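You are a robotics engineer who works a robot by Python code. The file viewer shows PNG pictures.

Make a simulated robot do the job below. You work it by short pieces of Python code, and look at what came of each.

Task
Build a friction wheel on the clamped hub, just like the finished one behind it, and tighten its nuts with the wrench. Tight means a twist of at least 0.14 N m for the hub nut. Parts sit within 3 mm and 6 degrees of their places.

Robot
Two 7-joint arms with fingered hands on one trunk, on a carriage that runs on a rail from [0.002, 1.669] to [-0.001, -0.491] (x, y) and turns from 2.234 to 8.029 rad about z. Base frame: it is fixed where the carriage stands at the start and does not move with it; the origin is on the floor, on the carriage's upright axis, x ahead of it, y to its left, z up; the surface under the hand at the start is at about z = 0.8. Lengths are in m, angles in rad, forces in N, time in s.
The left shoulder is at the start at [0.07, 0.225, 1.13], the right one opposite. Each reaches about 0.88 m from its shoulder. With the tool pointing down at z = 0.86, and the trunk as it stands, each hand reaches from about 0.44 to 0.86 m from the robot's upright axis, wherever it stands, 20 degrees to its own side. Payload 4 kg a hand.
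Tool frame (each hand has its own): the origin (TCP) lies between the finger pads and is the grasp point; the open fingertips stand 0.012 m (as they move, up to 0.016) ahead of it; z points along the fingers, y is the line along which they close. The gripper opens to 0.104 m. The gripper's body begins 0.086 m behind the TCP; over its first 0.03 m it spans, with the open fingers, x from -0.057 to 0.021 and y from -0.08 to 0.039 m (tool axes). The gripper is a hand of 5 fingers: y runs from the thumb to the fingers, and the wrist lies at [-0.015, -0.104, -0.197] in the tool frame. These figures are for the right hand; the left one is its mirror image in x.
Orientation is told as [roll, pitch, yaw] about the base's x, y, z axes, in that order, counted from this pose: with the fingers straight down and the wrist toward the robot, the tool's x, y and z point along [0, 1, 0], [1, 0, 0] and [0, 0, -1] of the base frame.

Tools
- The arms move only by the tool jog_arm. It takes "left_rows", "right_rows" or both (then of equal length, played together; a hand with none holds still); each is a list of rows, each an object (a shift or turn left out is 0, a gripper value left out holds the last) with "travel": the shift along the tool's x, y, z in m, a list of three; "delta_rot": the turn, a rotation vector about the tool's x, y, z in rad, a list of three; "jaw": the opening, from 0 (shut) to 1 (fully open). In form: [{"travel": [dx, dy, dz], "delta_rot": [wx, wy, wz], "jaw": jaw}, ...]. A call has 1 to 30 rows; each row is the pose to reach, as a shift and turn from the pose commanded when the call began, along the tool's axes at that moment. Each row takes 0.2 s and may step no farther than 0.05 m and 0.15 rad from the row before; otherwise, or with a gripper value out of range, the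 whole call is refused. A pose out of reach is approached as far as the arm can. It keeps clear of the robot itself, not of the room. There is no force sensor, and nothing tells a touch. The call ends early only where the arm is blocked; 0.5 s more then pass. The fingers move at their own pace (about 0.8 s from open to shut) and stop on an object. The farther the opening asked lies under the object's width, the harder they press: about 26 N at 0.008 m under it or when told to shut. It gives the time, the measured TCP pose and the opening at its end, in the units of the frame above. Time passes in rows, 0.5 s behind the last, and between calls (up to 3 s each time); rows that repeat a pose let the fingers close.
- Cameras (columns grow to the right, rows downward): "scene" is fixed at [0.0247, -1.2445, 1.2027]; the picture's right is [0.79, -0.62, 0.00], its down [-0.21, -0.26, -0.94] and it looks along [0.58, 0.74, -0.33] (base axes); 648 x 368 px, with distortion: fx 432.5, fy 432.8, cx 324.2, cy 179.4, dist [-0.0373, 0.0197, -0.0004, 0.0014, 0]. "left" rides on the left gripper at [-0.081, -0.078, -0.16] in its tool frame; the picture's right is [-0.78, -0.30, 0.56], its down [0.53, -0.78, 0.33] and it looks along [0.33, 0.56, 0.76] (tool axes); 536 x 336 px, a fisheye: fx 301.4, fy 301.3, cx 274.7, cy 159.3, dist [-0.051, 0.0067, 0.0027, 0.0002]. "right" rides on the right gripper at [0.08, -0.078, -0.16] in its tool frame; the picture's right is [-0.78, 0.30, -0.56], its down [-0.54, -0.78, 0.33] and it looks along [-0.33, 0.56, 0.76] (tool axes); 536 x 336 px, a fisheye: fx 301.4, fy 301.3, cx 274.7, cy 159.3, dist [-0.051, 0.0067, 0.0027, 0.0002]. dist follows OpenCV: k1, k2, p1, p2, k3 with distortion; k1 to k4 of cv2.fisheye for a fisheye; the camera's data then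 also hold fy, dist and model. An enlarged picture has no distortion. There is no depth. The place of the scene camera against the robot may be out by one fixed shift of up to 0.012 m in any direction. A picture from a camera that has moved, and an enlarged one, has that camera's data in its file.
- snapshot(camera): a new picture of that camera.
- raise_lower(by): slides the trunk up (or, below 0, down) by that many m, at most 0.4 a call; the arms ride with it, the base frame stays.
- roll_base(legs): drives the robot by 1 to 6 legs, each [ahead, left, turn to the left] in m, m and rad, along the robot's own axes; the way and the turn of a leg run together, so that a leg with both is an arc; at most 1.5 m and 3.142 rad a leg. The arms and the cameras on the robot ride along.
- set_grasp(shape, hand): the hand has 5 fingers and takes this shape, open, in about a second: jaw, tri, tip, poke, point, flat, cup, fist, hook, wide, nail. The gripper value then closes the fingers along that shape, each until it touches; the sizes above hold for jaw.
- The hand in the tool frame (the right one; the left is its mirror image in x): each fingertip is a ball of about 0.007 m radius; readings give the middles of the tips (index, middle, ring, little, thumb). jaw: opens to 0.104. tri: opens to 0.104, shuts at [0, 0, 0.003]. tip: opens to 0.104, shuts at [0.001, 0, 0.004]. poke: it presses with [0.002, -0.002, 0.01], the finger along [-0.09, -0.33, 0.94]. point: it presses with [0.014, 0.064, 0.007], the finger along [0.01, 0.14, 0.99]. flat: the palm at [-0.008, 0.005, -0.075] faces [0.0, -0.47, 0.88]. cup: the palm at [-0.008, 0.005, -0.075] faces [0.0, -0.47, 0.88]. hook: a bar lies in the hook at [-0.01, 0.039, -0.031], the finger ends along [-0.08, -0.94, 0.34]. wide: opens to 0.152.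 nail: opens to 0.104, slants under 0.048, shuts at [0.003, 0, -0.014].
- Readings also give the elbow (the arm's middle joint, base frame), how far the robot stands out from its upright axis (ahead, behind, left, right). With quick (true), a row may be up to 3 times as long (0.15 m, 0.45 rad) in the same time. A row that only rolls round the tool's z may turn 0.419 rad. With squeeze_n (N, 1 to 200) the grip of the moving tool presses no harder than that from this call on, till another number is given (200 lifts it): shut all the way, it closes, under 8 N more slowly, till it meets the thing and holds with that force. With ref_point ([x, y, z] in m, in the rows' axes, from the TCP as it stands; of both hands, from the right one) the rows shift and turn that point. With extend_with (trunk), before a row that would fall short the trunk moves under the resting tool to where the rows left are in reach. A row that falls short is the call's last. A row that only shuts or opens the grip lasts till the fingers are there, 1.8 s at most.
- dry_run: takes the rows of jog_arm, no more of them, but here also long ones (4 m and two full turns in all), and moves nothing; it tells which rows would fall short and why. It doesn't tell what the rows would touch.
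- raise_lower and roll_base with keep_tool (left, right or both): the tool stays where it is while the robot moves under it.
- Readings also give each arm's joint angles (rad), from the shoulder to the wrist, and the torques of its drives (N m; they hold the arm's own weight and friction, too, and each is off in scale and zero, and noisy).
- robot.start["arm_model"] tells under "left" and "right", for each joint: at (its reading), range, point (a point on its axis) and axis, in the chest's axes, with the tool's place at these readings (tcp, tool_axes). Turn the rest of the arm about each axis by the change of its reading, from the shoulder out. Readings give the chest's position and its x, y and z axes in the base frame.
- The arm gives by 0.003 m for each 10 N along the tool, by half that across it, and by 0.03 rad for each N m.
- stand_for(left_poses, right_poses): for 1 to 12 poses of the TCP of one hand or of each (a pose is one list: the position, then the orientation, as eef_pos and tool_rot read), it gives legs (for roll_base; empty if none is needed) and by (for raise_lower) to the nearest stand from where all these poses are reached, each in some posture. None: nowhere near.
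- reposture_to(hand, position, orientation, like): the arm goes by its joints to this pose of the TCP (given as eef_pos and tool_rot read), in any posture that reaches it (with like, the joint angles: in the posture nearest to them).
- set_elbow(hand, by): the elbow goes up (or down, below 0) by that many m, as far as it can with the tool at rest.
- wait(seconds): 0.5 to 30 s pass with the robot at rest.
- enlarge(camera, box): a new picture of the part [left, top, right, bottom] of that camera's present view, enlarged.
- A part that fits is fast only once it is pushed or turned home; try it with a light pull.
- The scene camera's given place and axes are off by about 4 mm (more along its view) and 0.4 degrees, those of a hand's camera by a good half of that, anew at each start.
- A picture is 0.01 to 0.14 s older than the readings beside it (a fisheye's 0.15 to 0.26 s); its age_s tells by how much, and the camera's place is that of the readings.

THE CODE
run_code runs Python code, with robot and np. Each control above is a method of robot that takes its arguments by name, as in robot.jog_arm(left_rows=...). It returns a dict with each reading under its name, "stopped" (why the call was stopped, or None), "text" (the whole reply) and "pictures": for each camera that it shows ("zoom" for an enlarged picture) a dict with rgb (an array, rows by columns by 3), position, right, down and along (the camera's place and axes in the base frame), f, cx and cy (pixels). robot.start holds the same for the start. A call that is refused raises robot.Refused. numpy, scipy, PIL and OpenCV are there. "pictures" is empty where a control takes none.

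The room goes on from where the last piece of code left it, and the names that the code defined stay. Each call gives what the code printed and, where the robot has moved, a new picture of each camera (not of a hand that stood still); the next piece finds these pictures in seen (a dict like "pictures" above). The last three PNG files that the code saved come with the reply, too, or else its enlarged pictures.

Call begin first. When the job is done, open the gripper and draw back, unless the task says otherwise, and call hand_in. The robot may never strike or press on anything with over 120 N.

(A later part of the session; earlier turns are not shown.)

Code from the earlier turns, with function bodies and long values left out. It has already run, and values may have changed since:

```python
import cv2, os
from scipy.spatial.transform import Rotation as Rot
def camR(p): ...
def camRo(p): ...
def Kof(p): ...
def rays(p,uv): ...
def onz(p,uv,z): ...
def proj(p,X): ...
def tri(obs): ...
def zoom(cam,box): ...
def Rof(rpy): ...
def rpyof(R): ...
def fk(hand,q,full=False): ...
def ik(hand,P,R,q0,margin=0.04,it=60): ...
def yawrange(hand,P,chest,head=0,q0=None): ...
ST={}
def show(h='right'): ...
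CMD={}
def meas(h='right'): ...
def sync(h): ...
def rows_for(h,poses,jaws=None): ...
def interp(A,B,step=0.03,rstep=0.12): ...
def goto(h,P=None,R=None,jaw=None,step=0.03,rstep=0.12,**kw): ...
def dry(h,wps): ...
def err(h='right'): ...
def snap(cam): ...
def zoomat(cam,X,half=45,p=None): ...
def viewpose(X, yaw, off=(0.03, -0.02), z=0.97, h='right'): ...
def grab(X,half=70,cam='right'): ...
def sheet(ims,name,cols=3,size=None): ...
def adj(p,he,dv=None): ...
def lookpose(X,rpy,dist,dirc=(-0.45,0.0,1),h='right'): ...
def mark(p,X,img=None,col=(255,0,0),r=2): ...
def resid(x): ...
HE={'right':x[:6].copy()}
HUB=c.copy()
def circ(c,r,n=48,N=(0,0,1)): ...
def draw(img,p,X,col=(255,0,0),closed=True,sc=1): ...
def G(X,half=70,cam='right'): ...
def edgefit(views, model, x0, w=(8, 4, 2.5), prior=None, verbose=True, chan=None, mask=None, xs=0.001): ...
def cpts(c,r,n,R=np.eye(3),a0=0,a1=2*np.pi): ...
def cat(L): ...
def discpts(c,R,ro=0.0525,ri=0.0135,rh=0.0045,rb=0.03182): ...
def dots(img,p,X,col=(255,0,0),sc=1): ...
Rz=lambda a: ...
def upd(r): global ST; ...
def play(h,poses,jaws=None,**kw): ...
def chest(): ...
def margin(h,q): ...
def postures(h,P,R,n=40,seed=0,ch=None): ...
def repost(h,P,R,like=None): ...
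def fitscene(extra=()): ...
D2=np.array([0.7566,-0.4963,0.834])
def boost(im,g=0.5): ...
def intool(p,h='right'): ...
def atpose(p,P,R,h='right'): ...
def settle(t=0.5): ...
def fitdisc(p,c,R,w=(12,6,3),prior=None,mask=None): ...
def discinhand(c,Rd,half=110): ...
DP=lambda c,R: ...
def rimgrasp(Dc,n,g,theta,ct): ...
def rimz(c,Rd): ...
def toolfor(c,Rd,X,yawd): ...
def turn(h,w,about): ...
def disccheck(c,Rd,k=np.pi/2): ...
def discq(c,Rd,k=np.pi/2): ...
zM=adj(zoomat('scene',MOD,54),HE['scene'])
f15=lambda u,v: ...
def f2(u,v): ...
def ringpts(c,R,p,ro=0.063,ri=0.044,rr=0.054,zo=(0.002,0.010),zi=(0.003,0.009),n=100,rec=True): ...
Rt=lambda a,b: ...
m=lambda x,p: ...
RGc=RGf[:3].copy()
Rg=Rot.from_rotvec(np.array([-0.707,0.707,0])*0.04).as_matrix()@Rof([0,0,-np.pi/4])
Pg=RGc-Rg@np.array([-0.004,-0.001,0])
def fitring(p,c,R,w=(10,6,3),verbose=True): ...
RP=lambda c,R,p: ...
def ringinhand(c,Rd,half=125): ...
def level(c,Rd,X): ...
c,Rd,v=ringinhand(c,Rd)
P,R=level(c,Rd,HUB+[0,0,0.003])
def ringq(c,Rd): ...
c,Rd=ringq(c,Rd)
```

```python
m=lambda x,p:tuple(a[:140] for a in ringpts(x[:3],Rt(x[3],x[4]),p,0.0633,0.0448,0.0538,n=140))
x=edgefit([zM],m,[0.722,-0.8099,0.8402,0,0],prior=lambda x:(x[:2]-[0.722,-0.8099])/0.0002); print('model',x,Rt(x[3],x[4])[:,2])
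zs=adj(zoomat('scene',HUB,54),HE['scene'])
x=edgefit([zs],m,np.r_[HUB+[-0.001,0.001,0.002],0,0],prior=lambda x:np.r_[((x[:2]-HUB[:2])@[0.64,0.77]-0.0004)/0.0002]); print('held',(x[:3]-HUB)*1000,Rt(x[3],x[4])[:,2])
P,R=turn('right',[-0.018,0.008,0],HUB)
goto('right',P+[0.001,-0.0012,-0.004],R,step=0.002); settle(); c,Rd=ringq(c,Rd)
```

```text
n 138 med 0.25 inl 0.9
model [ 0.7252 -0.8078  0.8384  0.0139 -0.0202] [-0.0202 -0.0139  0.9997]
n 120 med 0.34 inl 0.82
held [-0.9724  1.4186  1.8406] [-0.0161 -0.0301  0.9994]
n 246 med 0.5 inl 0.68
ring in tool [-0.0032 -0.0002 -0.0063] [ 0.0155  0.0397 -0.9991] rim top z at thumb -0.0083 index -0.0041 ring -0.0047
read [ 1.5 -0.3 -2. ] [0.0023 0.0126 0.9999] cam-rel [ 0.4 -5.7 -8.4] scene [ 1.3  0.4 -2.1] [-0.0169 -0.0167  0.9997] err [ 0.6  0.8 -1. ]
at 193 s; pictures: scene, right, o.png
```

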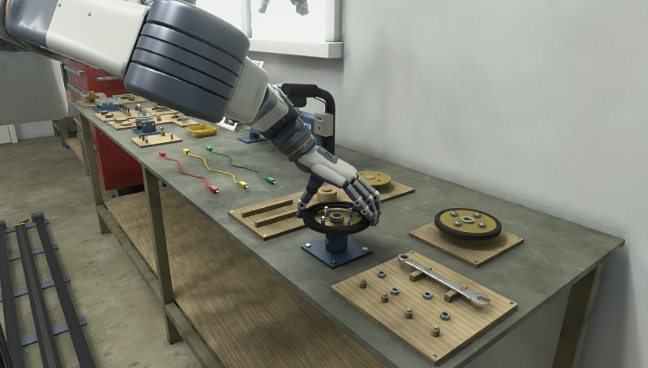

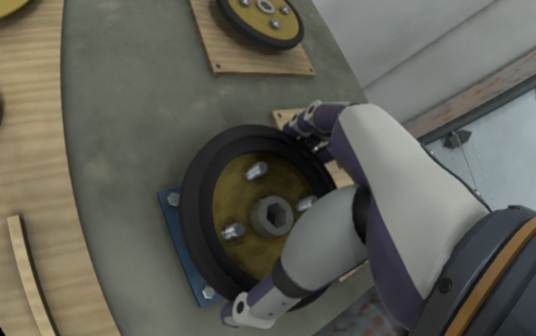

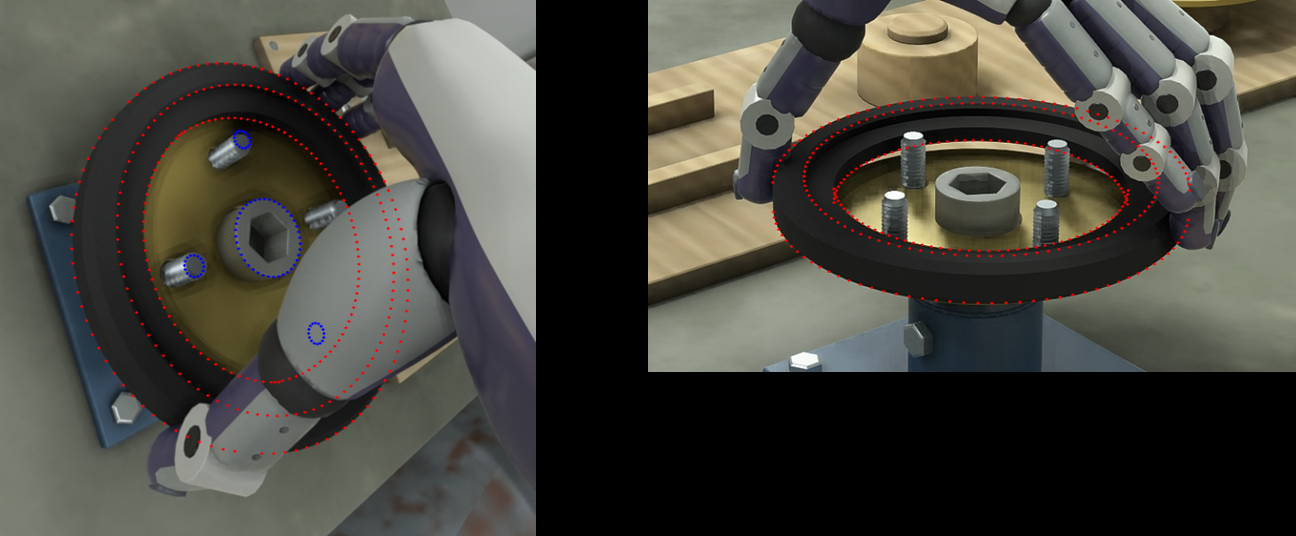

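```python
goto('right',CMD['right'][0]+[-0.0008,0.0002,-0.002],step=0.001); settle(); c,Rd=ringq(c,Rd)
goto('right',CMD['right'][0]+[0,0,-0.002],step=0.001); settle(); c,Rd=ringq(c,Rd)
goto('right',CMD['right'][0]+[0,0,-0.002],step=0.001); settle(); c,Rd=ringq(c,Rd)
```

```text
n 241 med 0.59 inl 0.7
ring in tool [-0.0031  0.     -0.0062] [-0.0002  0.0404 -0.9992] rim top z at thumb -0.0083 index -0.0042 ring -0.0043
read [ 0.3  0.6 -3.3] [-0.0083  0.001   1.    ] cam-rel [-0.7 -4.8 -9.8] scene [ 0.2  1.6 -3.7] [-0.0241 -0.023   0.9994] err [-0.   1.5 -0.3]
n 249 med 0.53 inl 0.72
ring in tool [-0.0031  0.     -0.0063] [-0.0046  0.039  -0.9992] rim top z at thumb -0.0083 index -0.0043 ring -0.0043
read [ 0.1  0.7 -3.5] [-0.0096 -0.0012  1.    ] cam-rel [ -1.6  -5.6 -11.5] scene [-1.9 -0.5 -4.3] [-0.0272 -0.0234  0.9994] err [-0.2  1.6  1.5]
n 264 med 0.49 inl 0.75
ring in tool [-0.0032  0.0001 -0.0063] [-0.0079  0.0368 -0.9993] rim top z at thumb -0.0082 index -0.0045 ring -0.0044
read [ 0.2 -0.1 -6.9] [-0.0114 -0.0068  0.9999] cam-rel [ -1.   -5.4 -13.3] scene [-1.1 -0.2 -6.5] [-0.0226 -0.029   0.9993] err [-0.2  1.   0. ]
at 198 s; pictures: scene, right, o.png
```

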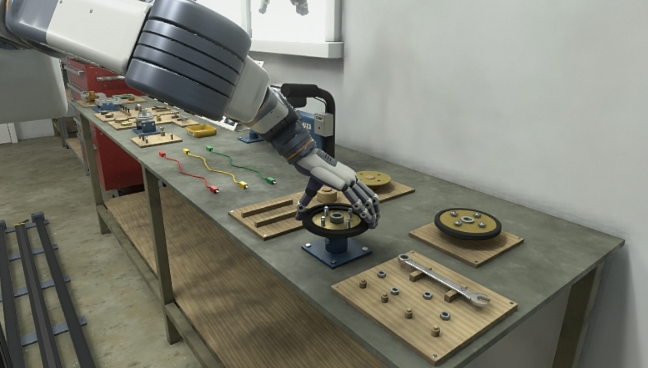

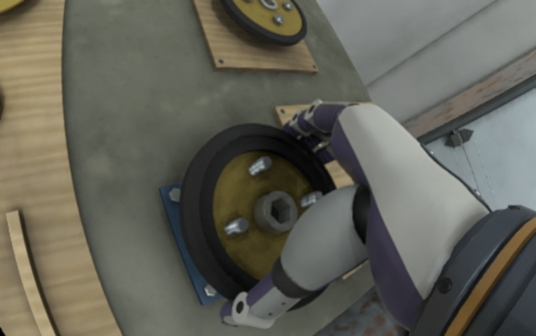

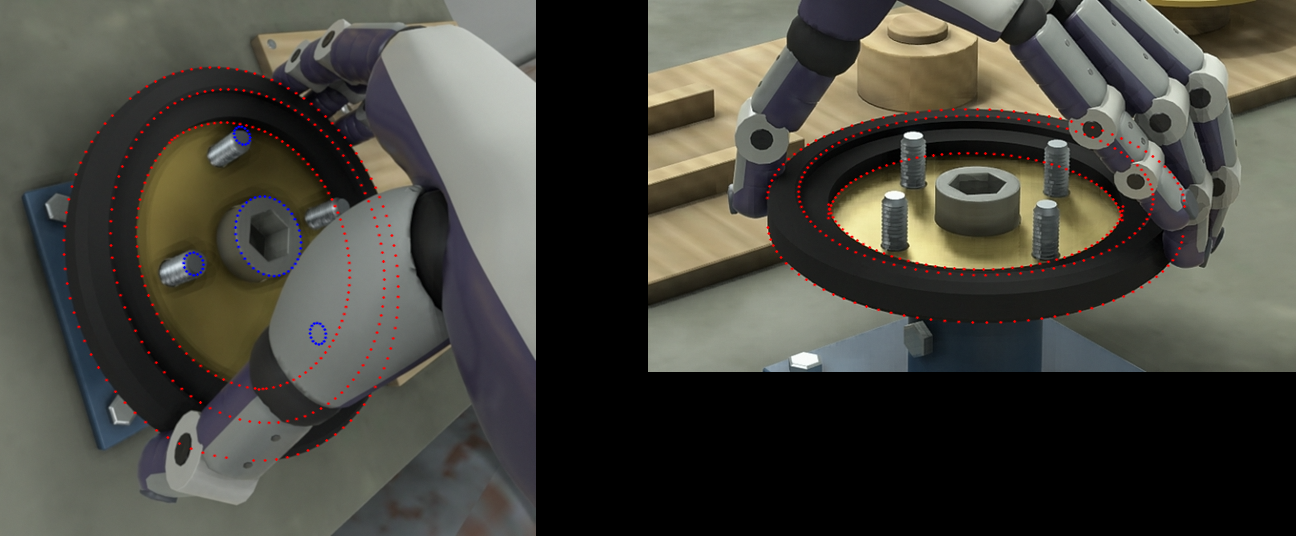

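```python
goto('right',CMD['right'][0]+[0,0,-0.0015],step=0.001); settle(); print(err())
goto('right',CMD['right'][0]+[0,0,0.001]); goto('right',jaw=0.85); goto('right',jaw=0.95)
goto('right',CMD['right'][0]+[0,0,0.10],step=0.015)
VV=[]
for a in ((-0.7,(0.17,0.02),0.94),(0.0,(0.05,0.0),0.95),(0.8,(0.17,0.02),0.94)):
    P,R=viewpose(HUB,*a); goto('right',P,R); settle(1); VV.append(G(HUB-[0,0,0.01],85))
zs=adj(zoomat('scene',HUB,54),HE['scene'])
ims=[]
for p in VV+[zs]:
    c3,R3=fitring(p,HUB-[0,0,0.007],np.eye(3)); print((c3-HUB)*1000,R3[:,2])
    ims.append(cv2.resize(np.clip(p['rgb']*1.4,0,255).astype(np.uint8),None,fx=1.25,fy=1.25))
sheet(ims,'o.png',2)
```

```text
(array([ 0.1844, -0.3894, -0.1646]), array([-0.0005, -0.0001,  0.    ]))
n 400 med 0.52 inl 0.72
[-0.6171  0.0949 -7.8609] [-0.0043  0.0048  1.    ]
n 393 med 0.26 inl 0.94
[-1.1286 -0.2192 -7.1165] [-0.0044 -0.0046  1.    ]
n 376 med 0.52 inl 0.72
[-1.3381 -1.8022 -9.2433] [-0.006  -0.0018  1.    ]
n 335 med 0.49 inl 0.82
[ 0.1757  0.9404 -8.3771] [-0.0121 -0.016   0.9998]
at 211 s; pictures: scene, right, o.png
```

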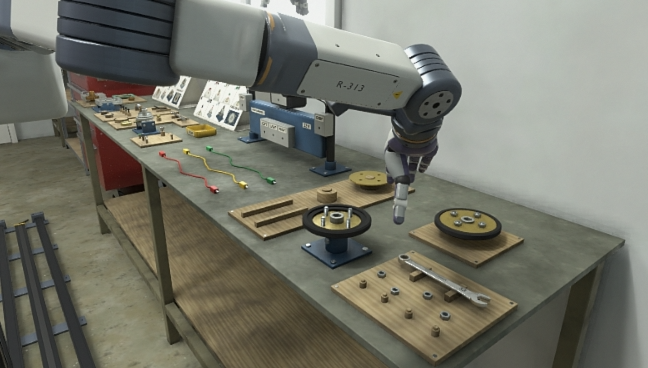

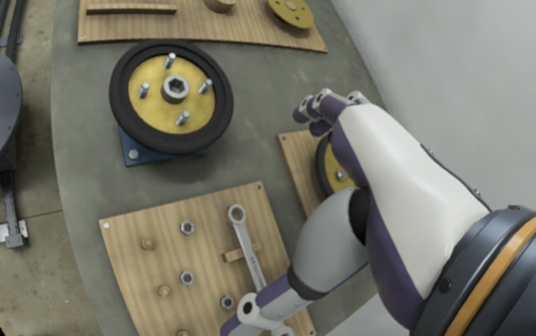

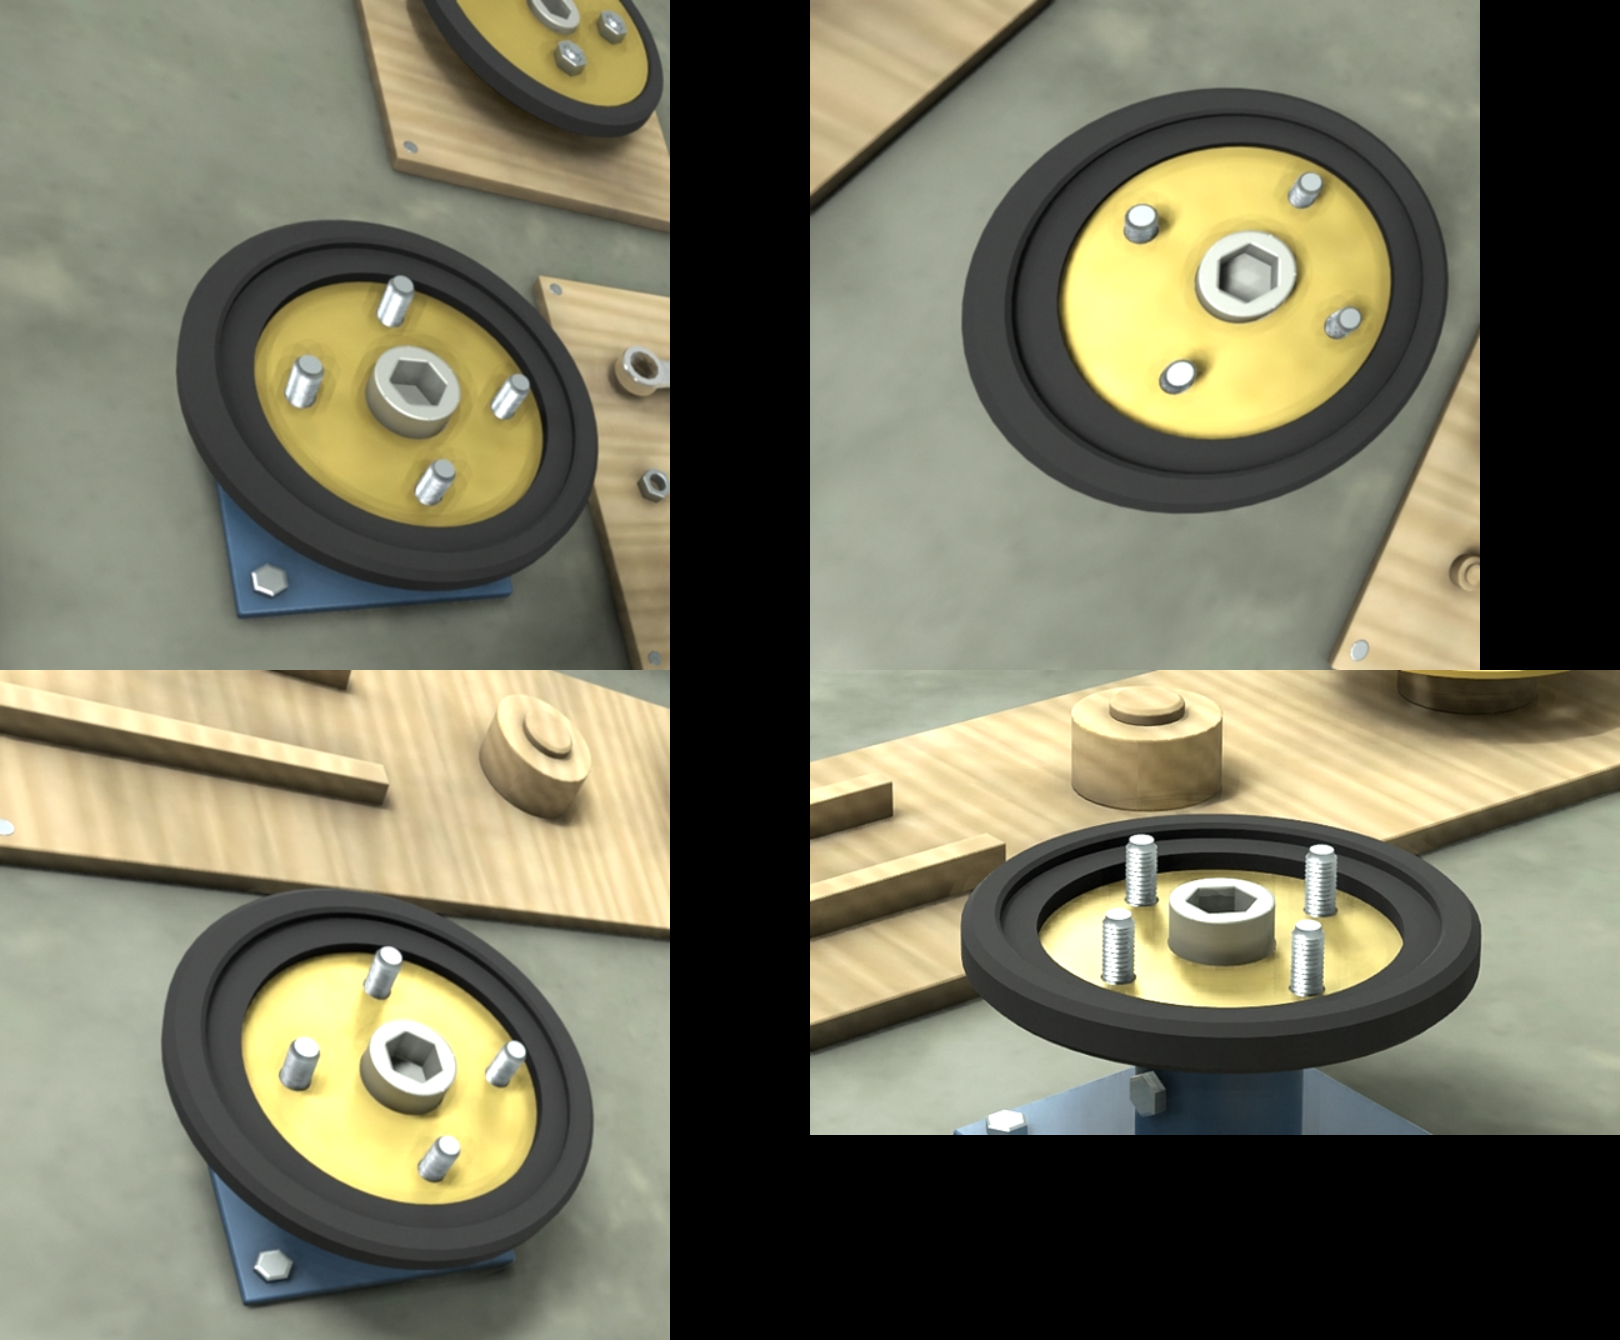

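```python
n=np.array([0,0,1.]); a=np.radians(25); ct=np.array([-0.004,0.0005,-0.0065])
Pg,Rg=rimgrasp(D2,n,np.array([np.cos(a),np.sin(a),0]),np.radians(6),ct); print(Pg,rpyof(Rg))
goto('right',CMD['right'][0]+[0,0,0.03])
print(dry('right',[(Pg+[-0.05,-0.03,0.12],Rg),(Pg+[0,0,0.06],Rg),(Pg,Rg)]))
goto('right',Pg+[-0.05,-0.03,0.12],Rg,jaw=0.84); goto('right',Pg+[0,0,0.035],Rg,step=0.015); settle(); show(); print(err())
P,R=meas(); c,Rd,v=discinhand(R.T@(D2-P),R.T); print('expected',R.T@(D2-P),Rd[:,2])
sheet([dots(v['rgb'].copy(),intool(v),DP(c,Rd)),zoomat('scene',D2+[0,0,0.03],70)['rgb']],'o.png',2)
```

```text
[ 0.7551 -0.4926  0.8275] [ 0.     -0.1047  0.4363]
every row is in reach
right fingertips at the last pose, as now bent (base frame): [[0.822, -0.454, 0.846], [0.83, -0.469, 0.845], [0.837, -0.484, 0.85], [0.838, -0.503, 0.869], [0.682, -0.526, 0.83]]
right pos [0.756, -0.4927, 0.8634] rot [-0.001, -0.101, 0.441] open 0.1272 q [1.187, 0.508, -1.379, 0.923, 1.34, -0.623, -0.054] t 217.5
(array([ 0.9254, -0.1022,  0.9167]), array([-0.0025,  0.0029,  0.0046]))
n 179 med 0.3 inl 0.76
disc in tool [-0.0046 -0.0024  0.0274] [ 0.0965 -0.0229  0.4394]
expected [-0.0035 -0.004   0.0292] [ 0.0013  0.0982 -0.9952]
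at 218 s; pictures: scene, right, o.png
```

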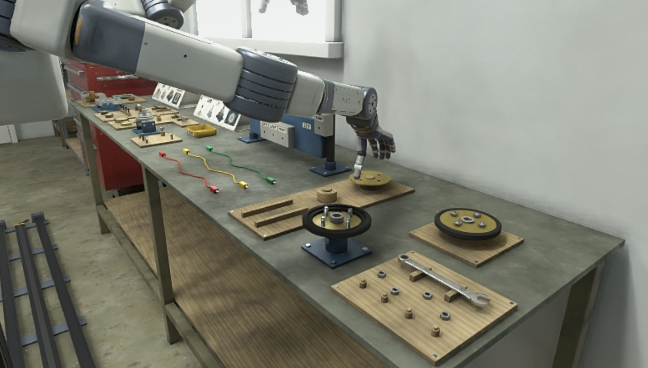

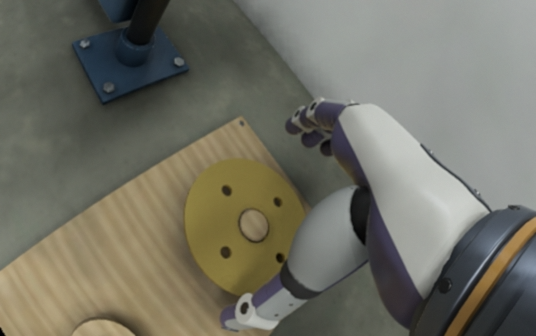

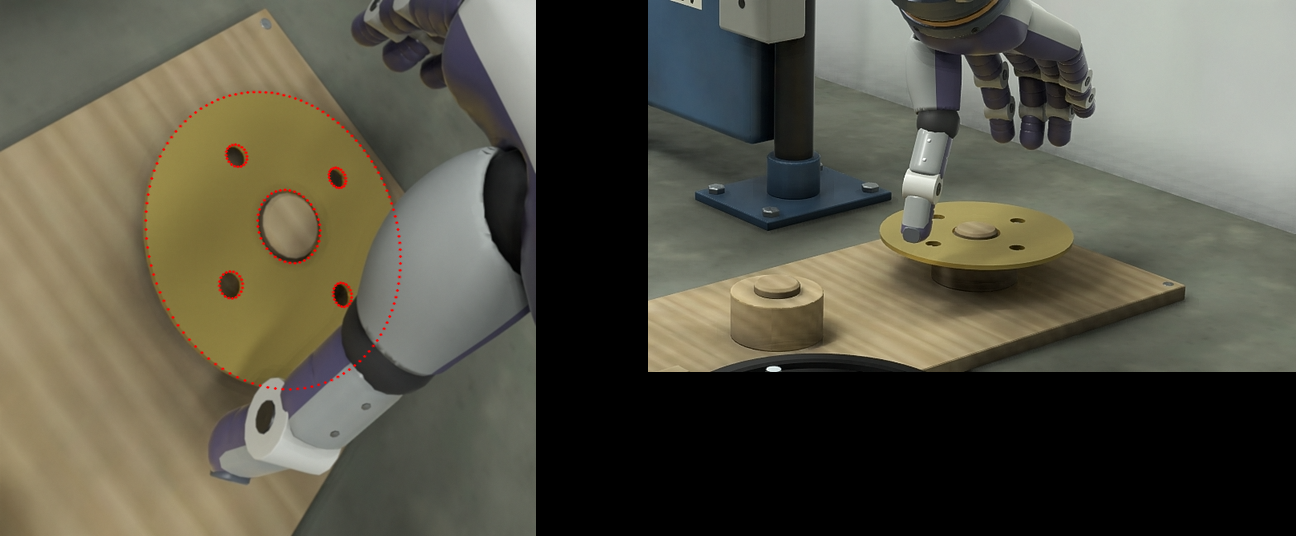

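```python
ct=np.array([-0.004,0.0005,-0.0072])
goto('right',CMD['right'][0]+Rg@(c-ct),step=0.007); settle(); print(err())
goto('right',jaw=0.77); print(ST['right_fingertips'])
r=goto('right',jaw=0.58,squeeze_n=8); settle(1.0); show(); print(err(),ST['right_fingertips'])
c,Rd,v=discinhand(ct,Rd); print(Rd[:,2],rimz(c,Rd)); c0=c.copy()
for k in range(4):
    goto('right',CMD['right'][0]+[0,0,0.0015]); settle()
    c,Rd,v=discinhand(c,Rd); print(rimz(c,Rd),ST['right_fingertips'][0],ST['right_fingertips'][4],err()[0])
    if c[2]>c0[2]+0.002: break
sheet([dots(v['rgb'].copy(),intool(v),DP(c,Rd)),zoomat('scene',D2+[0,0,0.01],54)['rgb']],'o.png',2)
```

```text
(array([-0.9929,  0.8187,  0.1814]), array([-0.0025,  0.0029,  0.0046]))
[[0.0061, 0.0651, -0.0008], [-0.0108, 0.0649, -0.0002], [-0.0273, 0.0661, -0.0034], [-0.0432, 0.0631, -0.0226], [0.0008, -0.0676, -0.003]]
right pos [0.7548, -0.4912, 0.8283] rot [0.001, -0.104, 0.439] open 0.0996 q [1.143, 0.463, -1.384, 0.829, 1.388, -0.56, -0.133] t 222.5
(array([-1.1929,  1.6187,  0.4814]), array([0.0006, 0.0011, 0.0028])) [[0.0062, 0.06, 0.0015], [-0.0107, 0.0606, 0.003], [-0.0278, 0.0563, 0.0], [-0.0431, 0.0552, -0.0182], [-0.0006, -0.0596, 0.002]]
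n 138 med 0.61 inl 0.63
disc in tool [-0.0057  0.0018 -0.0033] [ 0.0704 -0.0194  0.4215]
[ 0.0042  0.0723 -0.9974] rim top z at thumb -0.0070 index 0.0005 ring 0.0001
n 137 med 0.6 inl 0.61
disc in tool [-0.0057  0.0019 -0.0031] [ 0.0679 -0.0213  0.4225]
rim top z at thumb -0.0067 index 0.0006 ring 0.0002 [0.0055, 0.0586, 0.0018] [-0.0006, -0.0596, 0.002] [-1.1929  2.1187 -0.8186]
n 143 med 0.73 inl 0.58
disc in tool [-0.0057  0.0015 -0.0027] [ 0.0697 -0.0513  0.4186]
rim top z at thumb -0.0066 index 0.0017 ring 0.0004 [0.0064, 0.0592, 0.0032] [-0.0006, -0.0596, 0.002] [0.4071 1.5187 0.0814]
n 133 med 0.65 inl 0.65
disc in tool [-0.0053  0.0009 -0.0043] [ 0.0922 -0.104   0.4396]
rim top z at thumb -0.0097 index 0.0023 ring -0.0005 [0.0062, 0.0585, 0.0031] [0.0, -0.0577, 0.0015] [ 0.1071  0.5187 -0.4186]
n 139 med 0.68 inl 0.63
disc in tool [-0.0053  0.0016 -0.0001] [ 0.1723 -0.0811  0.4437]
rim top z at thumb -0.0096 index 0.0098 ring 0.0080 [0.0058, 0.0505, 0.0055] [-0.0002, -0.0547, 0.003] [-0.5929  0.2187  3.0814]
at 227 s; pictures: scene, right, o.png
```

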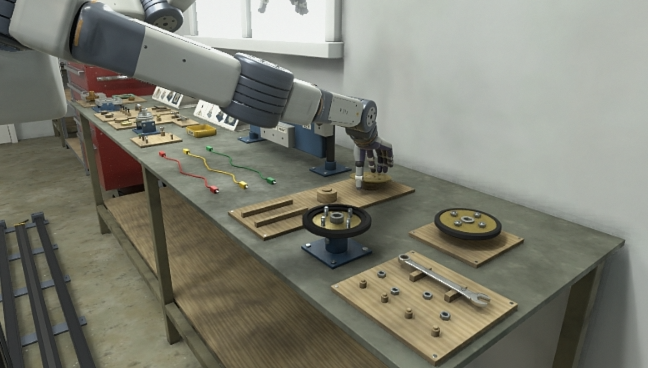

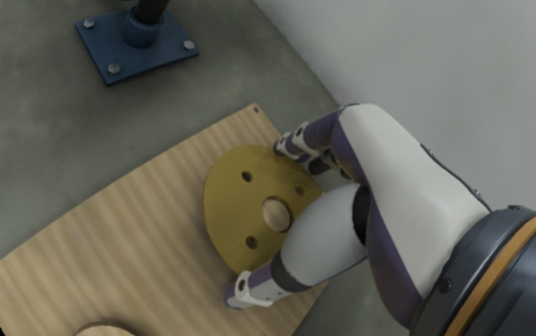

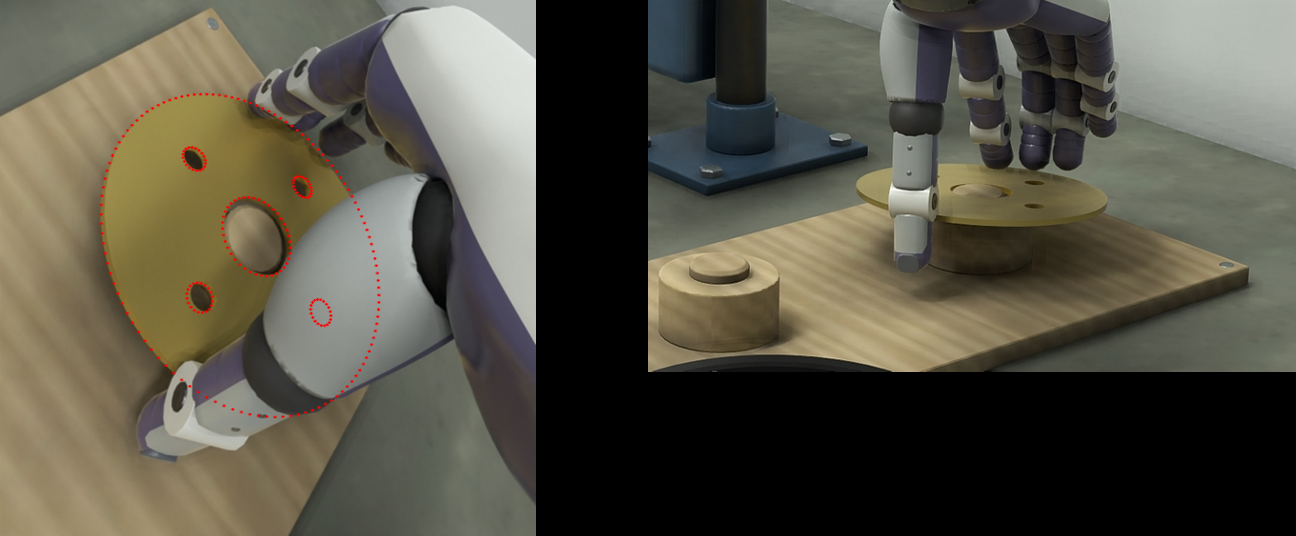

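```python
goto('right',CMD['right'][0]+[0,0,-0.003],step=0.0015); goto('right',jaw=0.70); goto('right',jaw=0.84); settle()
def discpts2(c,R,p,ro=0.053,ri=0.0133,rh=0.0042,th=0.002):
    N=R[:,2]; out=[]
    for cc,r,n_,sg in [(c,ro,140,1),(c,ri,40,-1)]+[(c+R@[0.03182*np.cos(a),0.03182*np.sin(a),0],rh,20,-1) for a in np.arange(4)*np.pi/2]:
        t=np.linspace(0,2*np.pi,n_,endpoint=False); e=lambda t:np.c_[np.cos(t),np.sin(t),0*t]@R.T
        face=((p['position']-(cc+r*e(t)))*e(t)).sum(1)*sg>0
        zz=np.where(face,th,0)[:,None]; keep=np.ones(n_,bool)
        out.append((cc+r*e(t)-zz*N,cc+r*e(t+0.02)-zz*N))
    return cat(out)
def fitdisc(p,c,R,w=(12,6,3),prior=None,mask=None,verbose=True):
    m=lambda x,p:discpts2(x[:3],Rot.from_rotvec(x[3:]).as_matrix()@R,p)
    x=edgefit([p],m,np.r_[c,0,0,0],w=w,prior=prior,mask=mask,chan=(0,2,-2),verbose=verbose); return x[:3],Rot.from_rotvec(x[3:]).as_matrix()@R
P,R=meas(); c,Rd,v=discinhand(R.T@(D2-P),R.T); print('expected',R.T@(D2-P),Rd[:,2],rimz(c,Rd),err())
zs=adj(zoomat('scene',D2+[0,0,0.01],54),HE['scene']); c3,R3=fitdisc(zs,D2,np.eye(3)); print(c3,R3[:,2])
sheet([dots(v['rgb'].copy(),intool(v),discpts2(c,Rd,intool(v))[0]),zs['rgb']],'o.png',2)
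```

```text
n 185 med 0.26 inl 0.93
disc in tool [-0.005   0.0013 -0.0036] [ 0.0968 -0.0223  0.4148]
expected [-0.0064  0.0003 -0.0043] [ 0.0018  0.0984 -0.9951] rim top z at thumb -0.0087 index 0.0014 ring 0.0011 (array([-1.9929,  2.3187, -1.1186]), array([-0.0012,  0.0025,  0.0027]))
n 180 med 0.27 inl 0.88
[ 0.7564 -0.4973  0.8345] [-0.0013 -0.0067  1.    ]
at 231 s; pictures: scene, right, o.png
```

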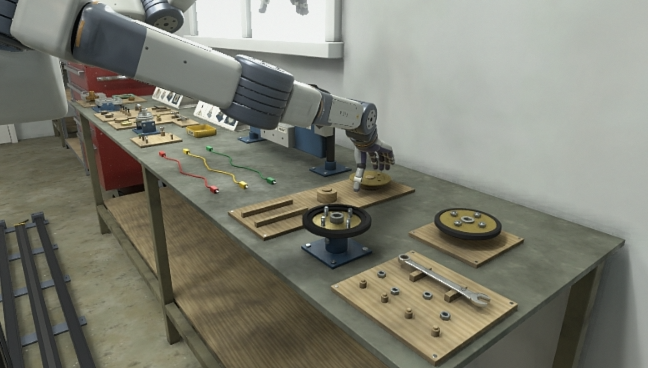

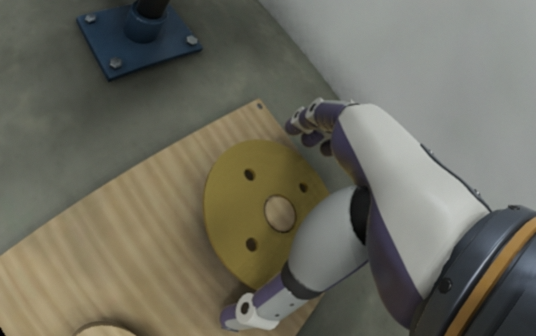

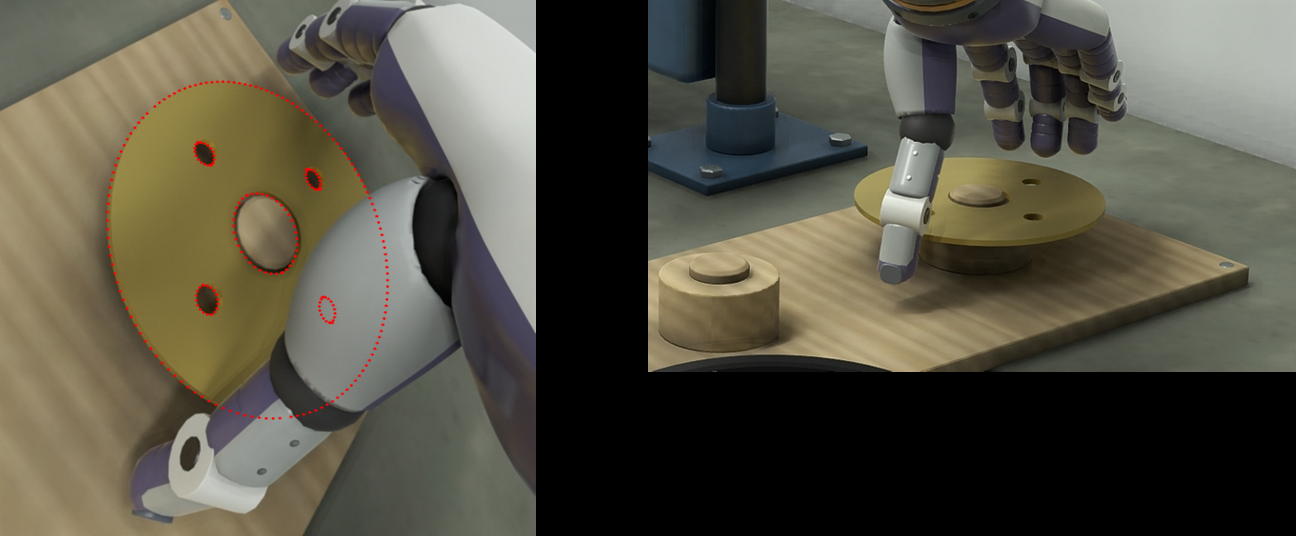

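```python
ct=np.array([-0.0045,0.0005,-0.0095])
goto('right',CMD['right'][0]+Rg@(c-ct),step=0.003); settle(); print(err())
c,Rd,v=discinhand(ct,Rd); print(Rd[:,2],rimz(c,Rd))
goto('right',jaw=0.77)
r=goto('right',jaw=0.58,squeeze_n=15); settle(1.0); show(); print(err(),ST['right_fingertips'])
c,Rd,v=discinhand(c,Rd); print(Rd[:,2],rimz(c,Rd)); c0=c.copy()
for k in range(5):
    goto('right',CMD['right'][0]+[0,0,0.0015]); settle()
    c,Rd,v=discinhand(c,Rd); print(rimz(c,Rd),ST['right_fingertips'][0],ST['right_fingertips'][4],err()[0])
    if c[2]>c0[2]+0.002: break
sheet([dots(v['rgb'].copy(),intool(v),DP(c,Rd)),zoomat('scene',D2+[0,0,0.01],54)['rgb']],'o.png',2)
```

```text
(array([-0.2541,  1.2062, -0.2446]), array([-0.0012,  0.0025,  0.0027]))
n 182 med 0.27 inl 0.91
disc in tool [-0.0046  0.0001 -0.01  ] [ 0.0962 -0.0217  0.4151]
[ 0.0014  0.0977 -0.9952] rim top z at thumb -0.0151 index -0.0050 ring -0.0054
right pos [0.7564, -0.4913, 0.8268] rot [0.001, -0.102, 0.44] open 0.1037 q [1.14, 0.45, -1.372, 0.806, 1.4, -0.564, -0.159] t 236.2
(array([-1.0541,  1.4062,  1.7554]), array([-0.0003,  0.0029,  0.0038])) [[0.0048, 0.0586, 0.0034], [-0.0107, 0.0569, 0.0042], [-0.0275, 0.0553, -0.0005], [-0.0423, 0.0506, -0.0142], [0.0012, -0.0594, 0.0028]]
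n 180 med 0.34 inl 0.87
disc in tool [-0.0048  0.0008 -0.0071] [ 0.0979 -0.021   0.4226]
[-0.      0.0992 -0.9951] rim top z at thumb -0.0123 index -0.0021 ring -0.0024
n 182 med 0.31 inl 0.89
disc in tool [-0.0053 -0.0001 -0.0066] [ 0.1064 -0.0302  0.4124]
rim top z at thumb -0.0123 index -0.0009 ring -0.0015 [0.0054, 0.0579, 0.0037] [-0.0001, -0.0611, 0.0011] [-0.9541  2.0062  0.6554]
n 185 med 0.29 inl 0.87
disc in tool [-0.0051 -0.0001 -0.0063] [ 0.1053 -0.04    0.4138]
rim top z at thumb -0.0120 index -0.0005 ring -0.0013 [0.0054, 0.0579, 0.0037] [-0.0001, -0.0611, 0.0011] [-0.9541  1.7062 -0.4446]
n 179 med 0.29 inl 0.92
disc in tool [-0.0052 -0.0001 -0.0061] [ 0.1093 -0.0561  0.4157]
rim top z at thumb -0.0121 index 0.0003 ring -0.0011 [0.0054, 0.0579, 0.0037] [-0.0001, -0.0611, 0.0011] [-0.7541  1.6062 -0.2446]
n 184 med 0.32 inl 0.89
disc in tool [-0.0054 -0.0006 -0.0042] [ 0.1462 -0.0666  0.4189]
rim top z at thumb -0.0122 index 0.0041 ring 0.0026 [0.0059, 0.0557, 0.004] [0.0008, -0.0597, 0.0009] [0.7459 1.4062 0.8554]
at 240 s; pictures: scene, right, o.png
```

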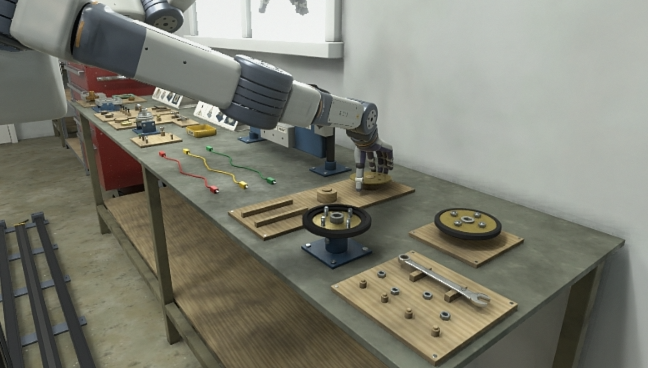

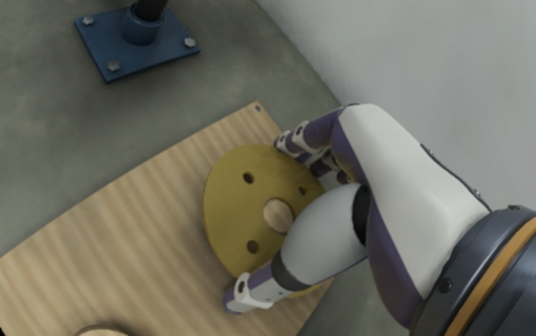

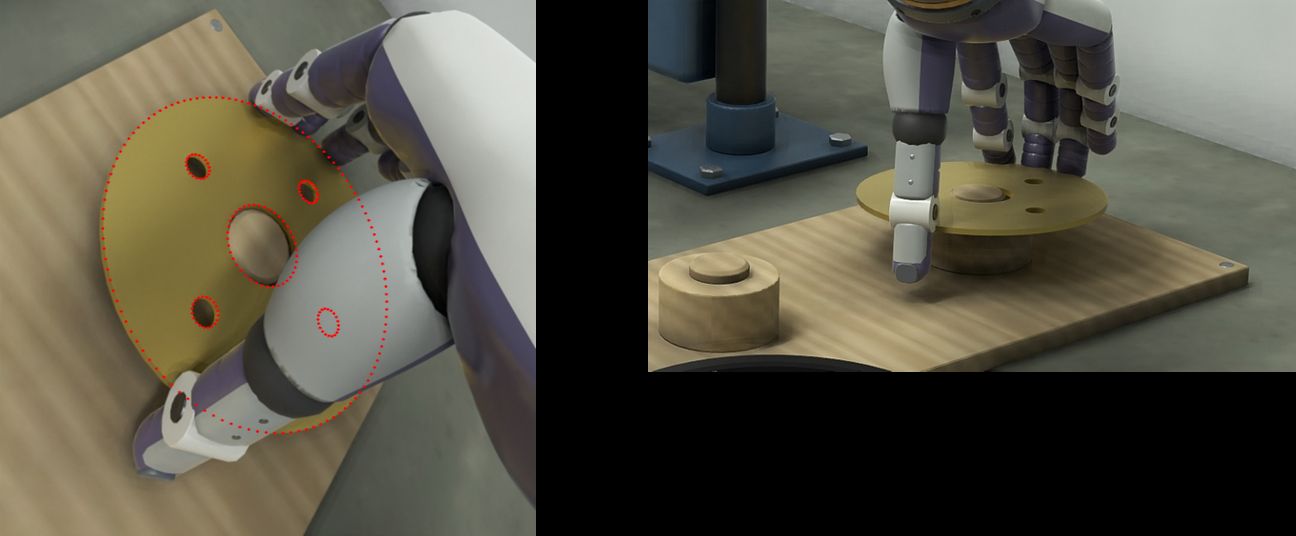

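```python
goto('right',CMD['right'][0]+[0,0,-0.004],step=0.002); goto('right',jaw=0.72); goto('right',jaw=0.84); settle()
P,R=turn('right',Rg[:,0]*0.0,D2)
ct=np.array([-0.0055,-0.0015,-0.0125])
Pg,Rg=rimgrasp(D2,n,np.array([np.cos(a),np.sin(a),0]),np.radians(4.5),ct)
goto('right',Pg+[0,0,0.004],Rg); settle()
P,R=meas(); c,Rd,v=discinhand(R.T@(D2-P),R.T); print(Rd[:,2],rimz(c,Rd))
goto('right',CMD['right'][0]+Rg@(c-ct),step=0.002); settle(); print(err())
c,Rd,v=discinhand(ct,Rd); print(Rd[:,2],rimz(c,Rd))
def peggap(c,Rd):
    P,R=meas(); vz=intool(G(P+R@c,50)); cp=R.T@(D2+[0,0,0.002]-P)
    return vz
v0=peggap(c,Rd)
goto('right',jaw=0.77)
r=goto('right',jaw=0.58,squeeze_n=12); settle(1.0); show(); print(err(),ST['right_fingertips'])
c,Rd,v=discinhand(c,Rd); print(Rd[:,2],rimz(c,Rd)); c0=c.copy(); v1=peggap(c,Rd)
sheet([v0['rgb'],v1['rgb'],zoomat('scene',D2+[0,0,0.01],54)['rgb']],'o.png',3)
```

```text
n 184 med 0.26 inl 0.93
disc in tool [-0.0078 -0.     -0.0094] [ 0.075  -0.018   0.4215]
[ 0.0019  0.0764 -0.9971] rim top z at thumb -0.0134 index -0.0055 ring -0.0058
(array([-0.1513,  1.2881,  0.8024]), array([ 0.0028, -0.0036,  0.0037]))
n 182 med 0.27 inl 0.93
disc in tool [-0.0059 -0.0016 -0.0114] [ 0.0747 -0.0173  0.4209]
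[ 0.0013  0.076  -0.9971] rim top z at thumb -0.0153 index -0.0075 ring -0.0077
right pos [0.7583, -0.4896, 0.8251] rot [-0.002, -0.086, 0.439] open 0.097 q [1.143, 0.429, -1.367, 0.771, 1.405, -0.586, -0.176] t 249.2
(array([-0.7513,  1.9881,  2.4024]), array([ 0.0014, -0.0076,  0.0025])) [[0.0058, 0.0592, 0.0028], [-0.0103, 0.0551, 0.004], [-0.0277, 0.0534, 0.0007], [-0.043, 0.0533, -0.0169], [-0.0003, -0.0609, 0.0012]]
n 173 med 0.34 inl 0.86
disc in tool [-0.0051  0.0002 -0.0099] [ 0.0839 -0.0178  0.4291]
[-0.0005  0.0851 -0.9964] rim top z at thumb -0.0144 index -0.0056 ring -0.0058
at 249 s; pictures: scene, right, o.png
```

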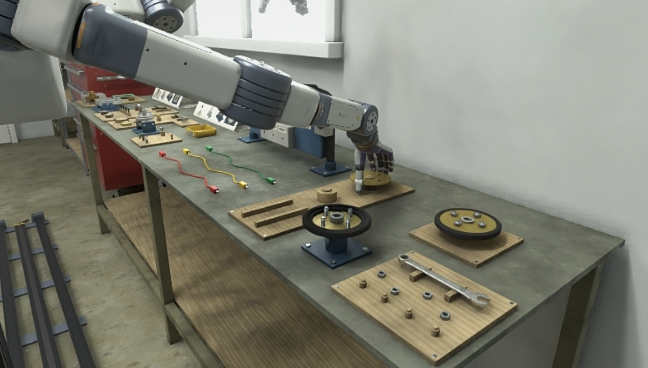

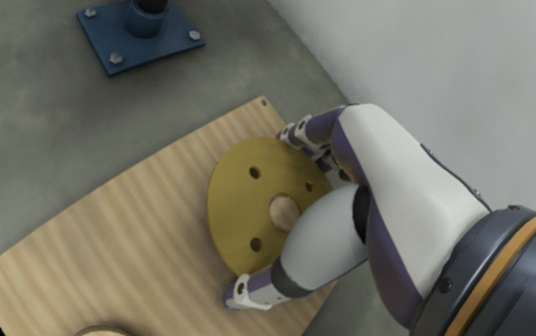

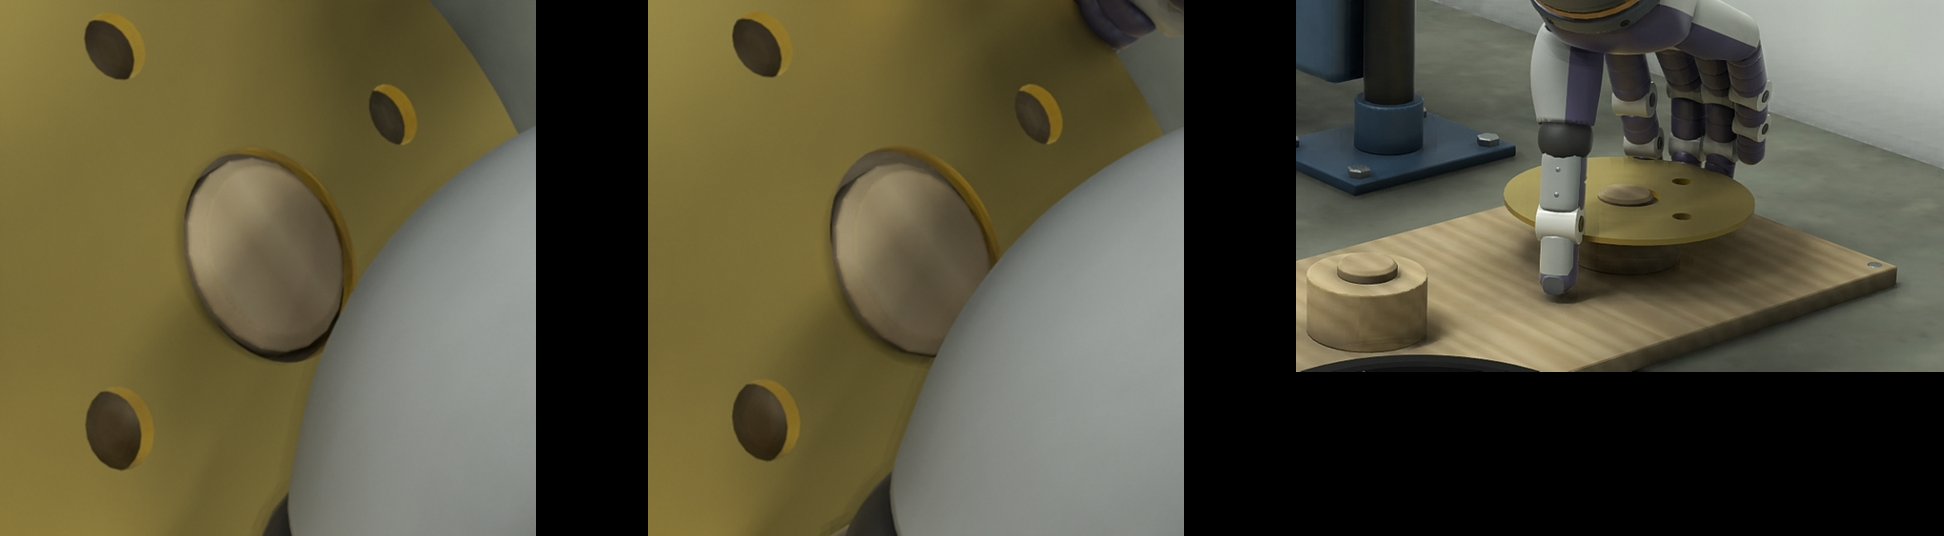

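```python
goto('right',CMD['right'][0]+Rg@np.array([0,-0.0006,0])+[0,0,0.002]); settle()
for k in range(5):
    goto('right',CMD['right'][0]+[0,0,0.0015]); settle()
    c,Rd,v=discinhand(c,Rd); print(rimz(c,Rd),ST['right_fingertips'][0],ST['right_fingertips'][4],err()[0])
    if c[2]>c0[2]+0.003: break
sheet([dots(v['rgb'].copy(),intool(v),DP(c,Rd)),zoomat('scene',D2+[0,0,0.01],54)['rgb']],'o.png',2)
```

```text
n 177 med 0.3 inl 0.86
disc in tool [-0.0054 -0.0007 -0.0087] [ 0.0946 -0.0297  0.4264]
rim top z at thumb -0.0137 index -0.0036 ring -0.0041 [0.0073, 0.0596, 0.0032] [-0.0002, -0.0602, 0.0008] [-0.2092  1.7409  1.0495]
n 179 med 0.32 inl 0.86
disc in tool [-0.0053 -0.0004 -0.0083] [ 0.0969 -0.0853  0.4193]
rim top z at thumb -0.0138 index -0.0019 ring -0.0042 [0.0056, 0.0576, 0.0024] [-0.0002, -0.0602, 0.0008] [-0.1092  1.6409 -0.0505]
n 180 med 0.29 inl 0.88
disc in tool [-0.0051 -0.0005 -0.0082] [ 0.0977 -0.0862  0.4207]
rim top z at thumb -0.0138 index -0.0018 ring -0.0041 [0.0056, 0.0576, 0.0024] [-0.0002, -0.0602, 0.0008] [ 0.0908  1.4409 -1.3505]
n 180 med 0.27 inl 0.87
disc in tool [-0.0051 -0.0007 -0.0081] [ 0.0948 -0.1372  0.416 ]
rim top z at thumb -0.0138 index -0.0008 ring -0.0046 [0.0053, 0.0576, 0.003] [-0.0002, -0.0602, 0.0008] [-0.4092  0.7409 -2.3505]
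n 178 med 0.27 inl 0.9
disc in tool [-0.0052 -0.0006 -0.008 ] [ 0.0924 -0.1506  0.4151]
rim top z at thumb -0.0137 index -0.0005 ring -0.0047 [0.0061, 0.0566, 0.0024] [-0.0002, -0.0602, 0.0008] [-0.3092  2.3409 -1.9505]
at 255 s; pictures: scene, right, o.png
```

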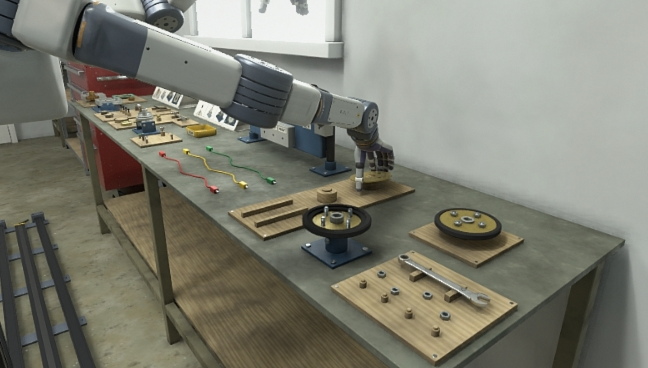

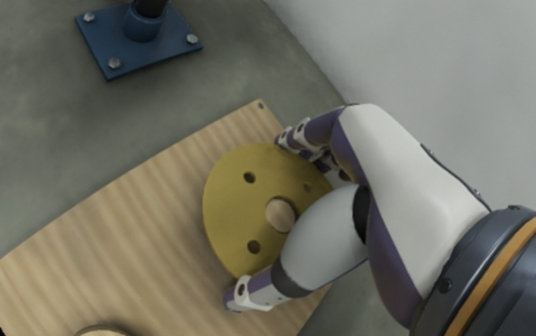

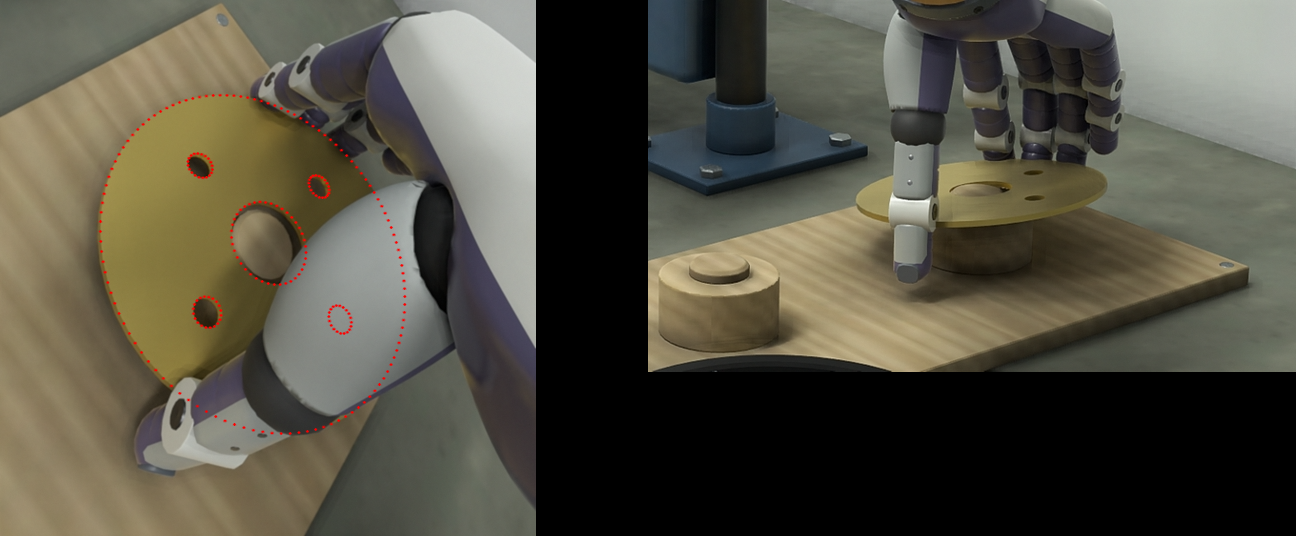

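```python
goto('right',CMD['right'][0]+Rg@np.array([0.0012,0,0])); settle(); c0=c.copy()
for k in range(4):
    goto('right',CMD['right'][0]+[0,0,0.002]); settle()
    c,Rd,v=discinhand(c,Rd); print(rimz(c,Rd),ST['right_fingertips'][0],ST['right_fingertips'][4],err()[0])
    if c[2]>c0[2]+0.0015: break
sheet([dots(v['rgb'].copy(),intool(v),DP(c,Rd)),zoomat('scene',D2+[0,0,0.01],54)['rgb']],'o.png',2)
```

```text
n 180 med 0.29 inl 0.89
disc in tool [-0.0057 -0.0001 -0.0072] [ 0.0932 -0.2397  0.404 ]
rim top z at thumb -0.0133 index 0.0024 ring -0.0046 [0.0062, 0.0577, 0.0034] [-0.0005, -0.0603, 0.0014] [ 0.1979  2.5533 -2.3505]
n 178 med 0.26 inl 0.88
disc in tool [-0.0058 -0.0001 -0.0073] [ 0.092  -0.255   0.4037]
rim top z at thumb -0.0134 index 0.0026 ring -0.0049 [0.0062, 0.0577, 0.0034] [0.0002, -0.0592, 0.0009] [-0.5021  0.3533 -0.1505]
n 177 med 0.28 inl 0.87
disc in tool [-0.0058  0.     -0.0073] [ 0.0904 -0.267   0.4048]
rim top z at thumb -0.0134 index 0.0028 ring -0.0051 [0.0062, 0.0577, 0.0034] [0.0002, -0.0592, 0.0009] [-0.8021 -0.4467 -1.0505]
n 170 med 0.26 inl 0.91
disc in tool [-0.0059 -0.0002 -0.0068] [ 0.0903 -0.3852  0.3937]
rim top z at thumb -0.0136 index 0.0061 ring -0.0057 [0.0058, 0.0561, 0.0038] [0.0002, -0.0592, 0.0009] [-0.5021  0.9533 -1.6505]
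at 260 s; pictures: scene, right, o.png
```

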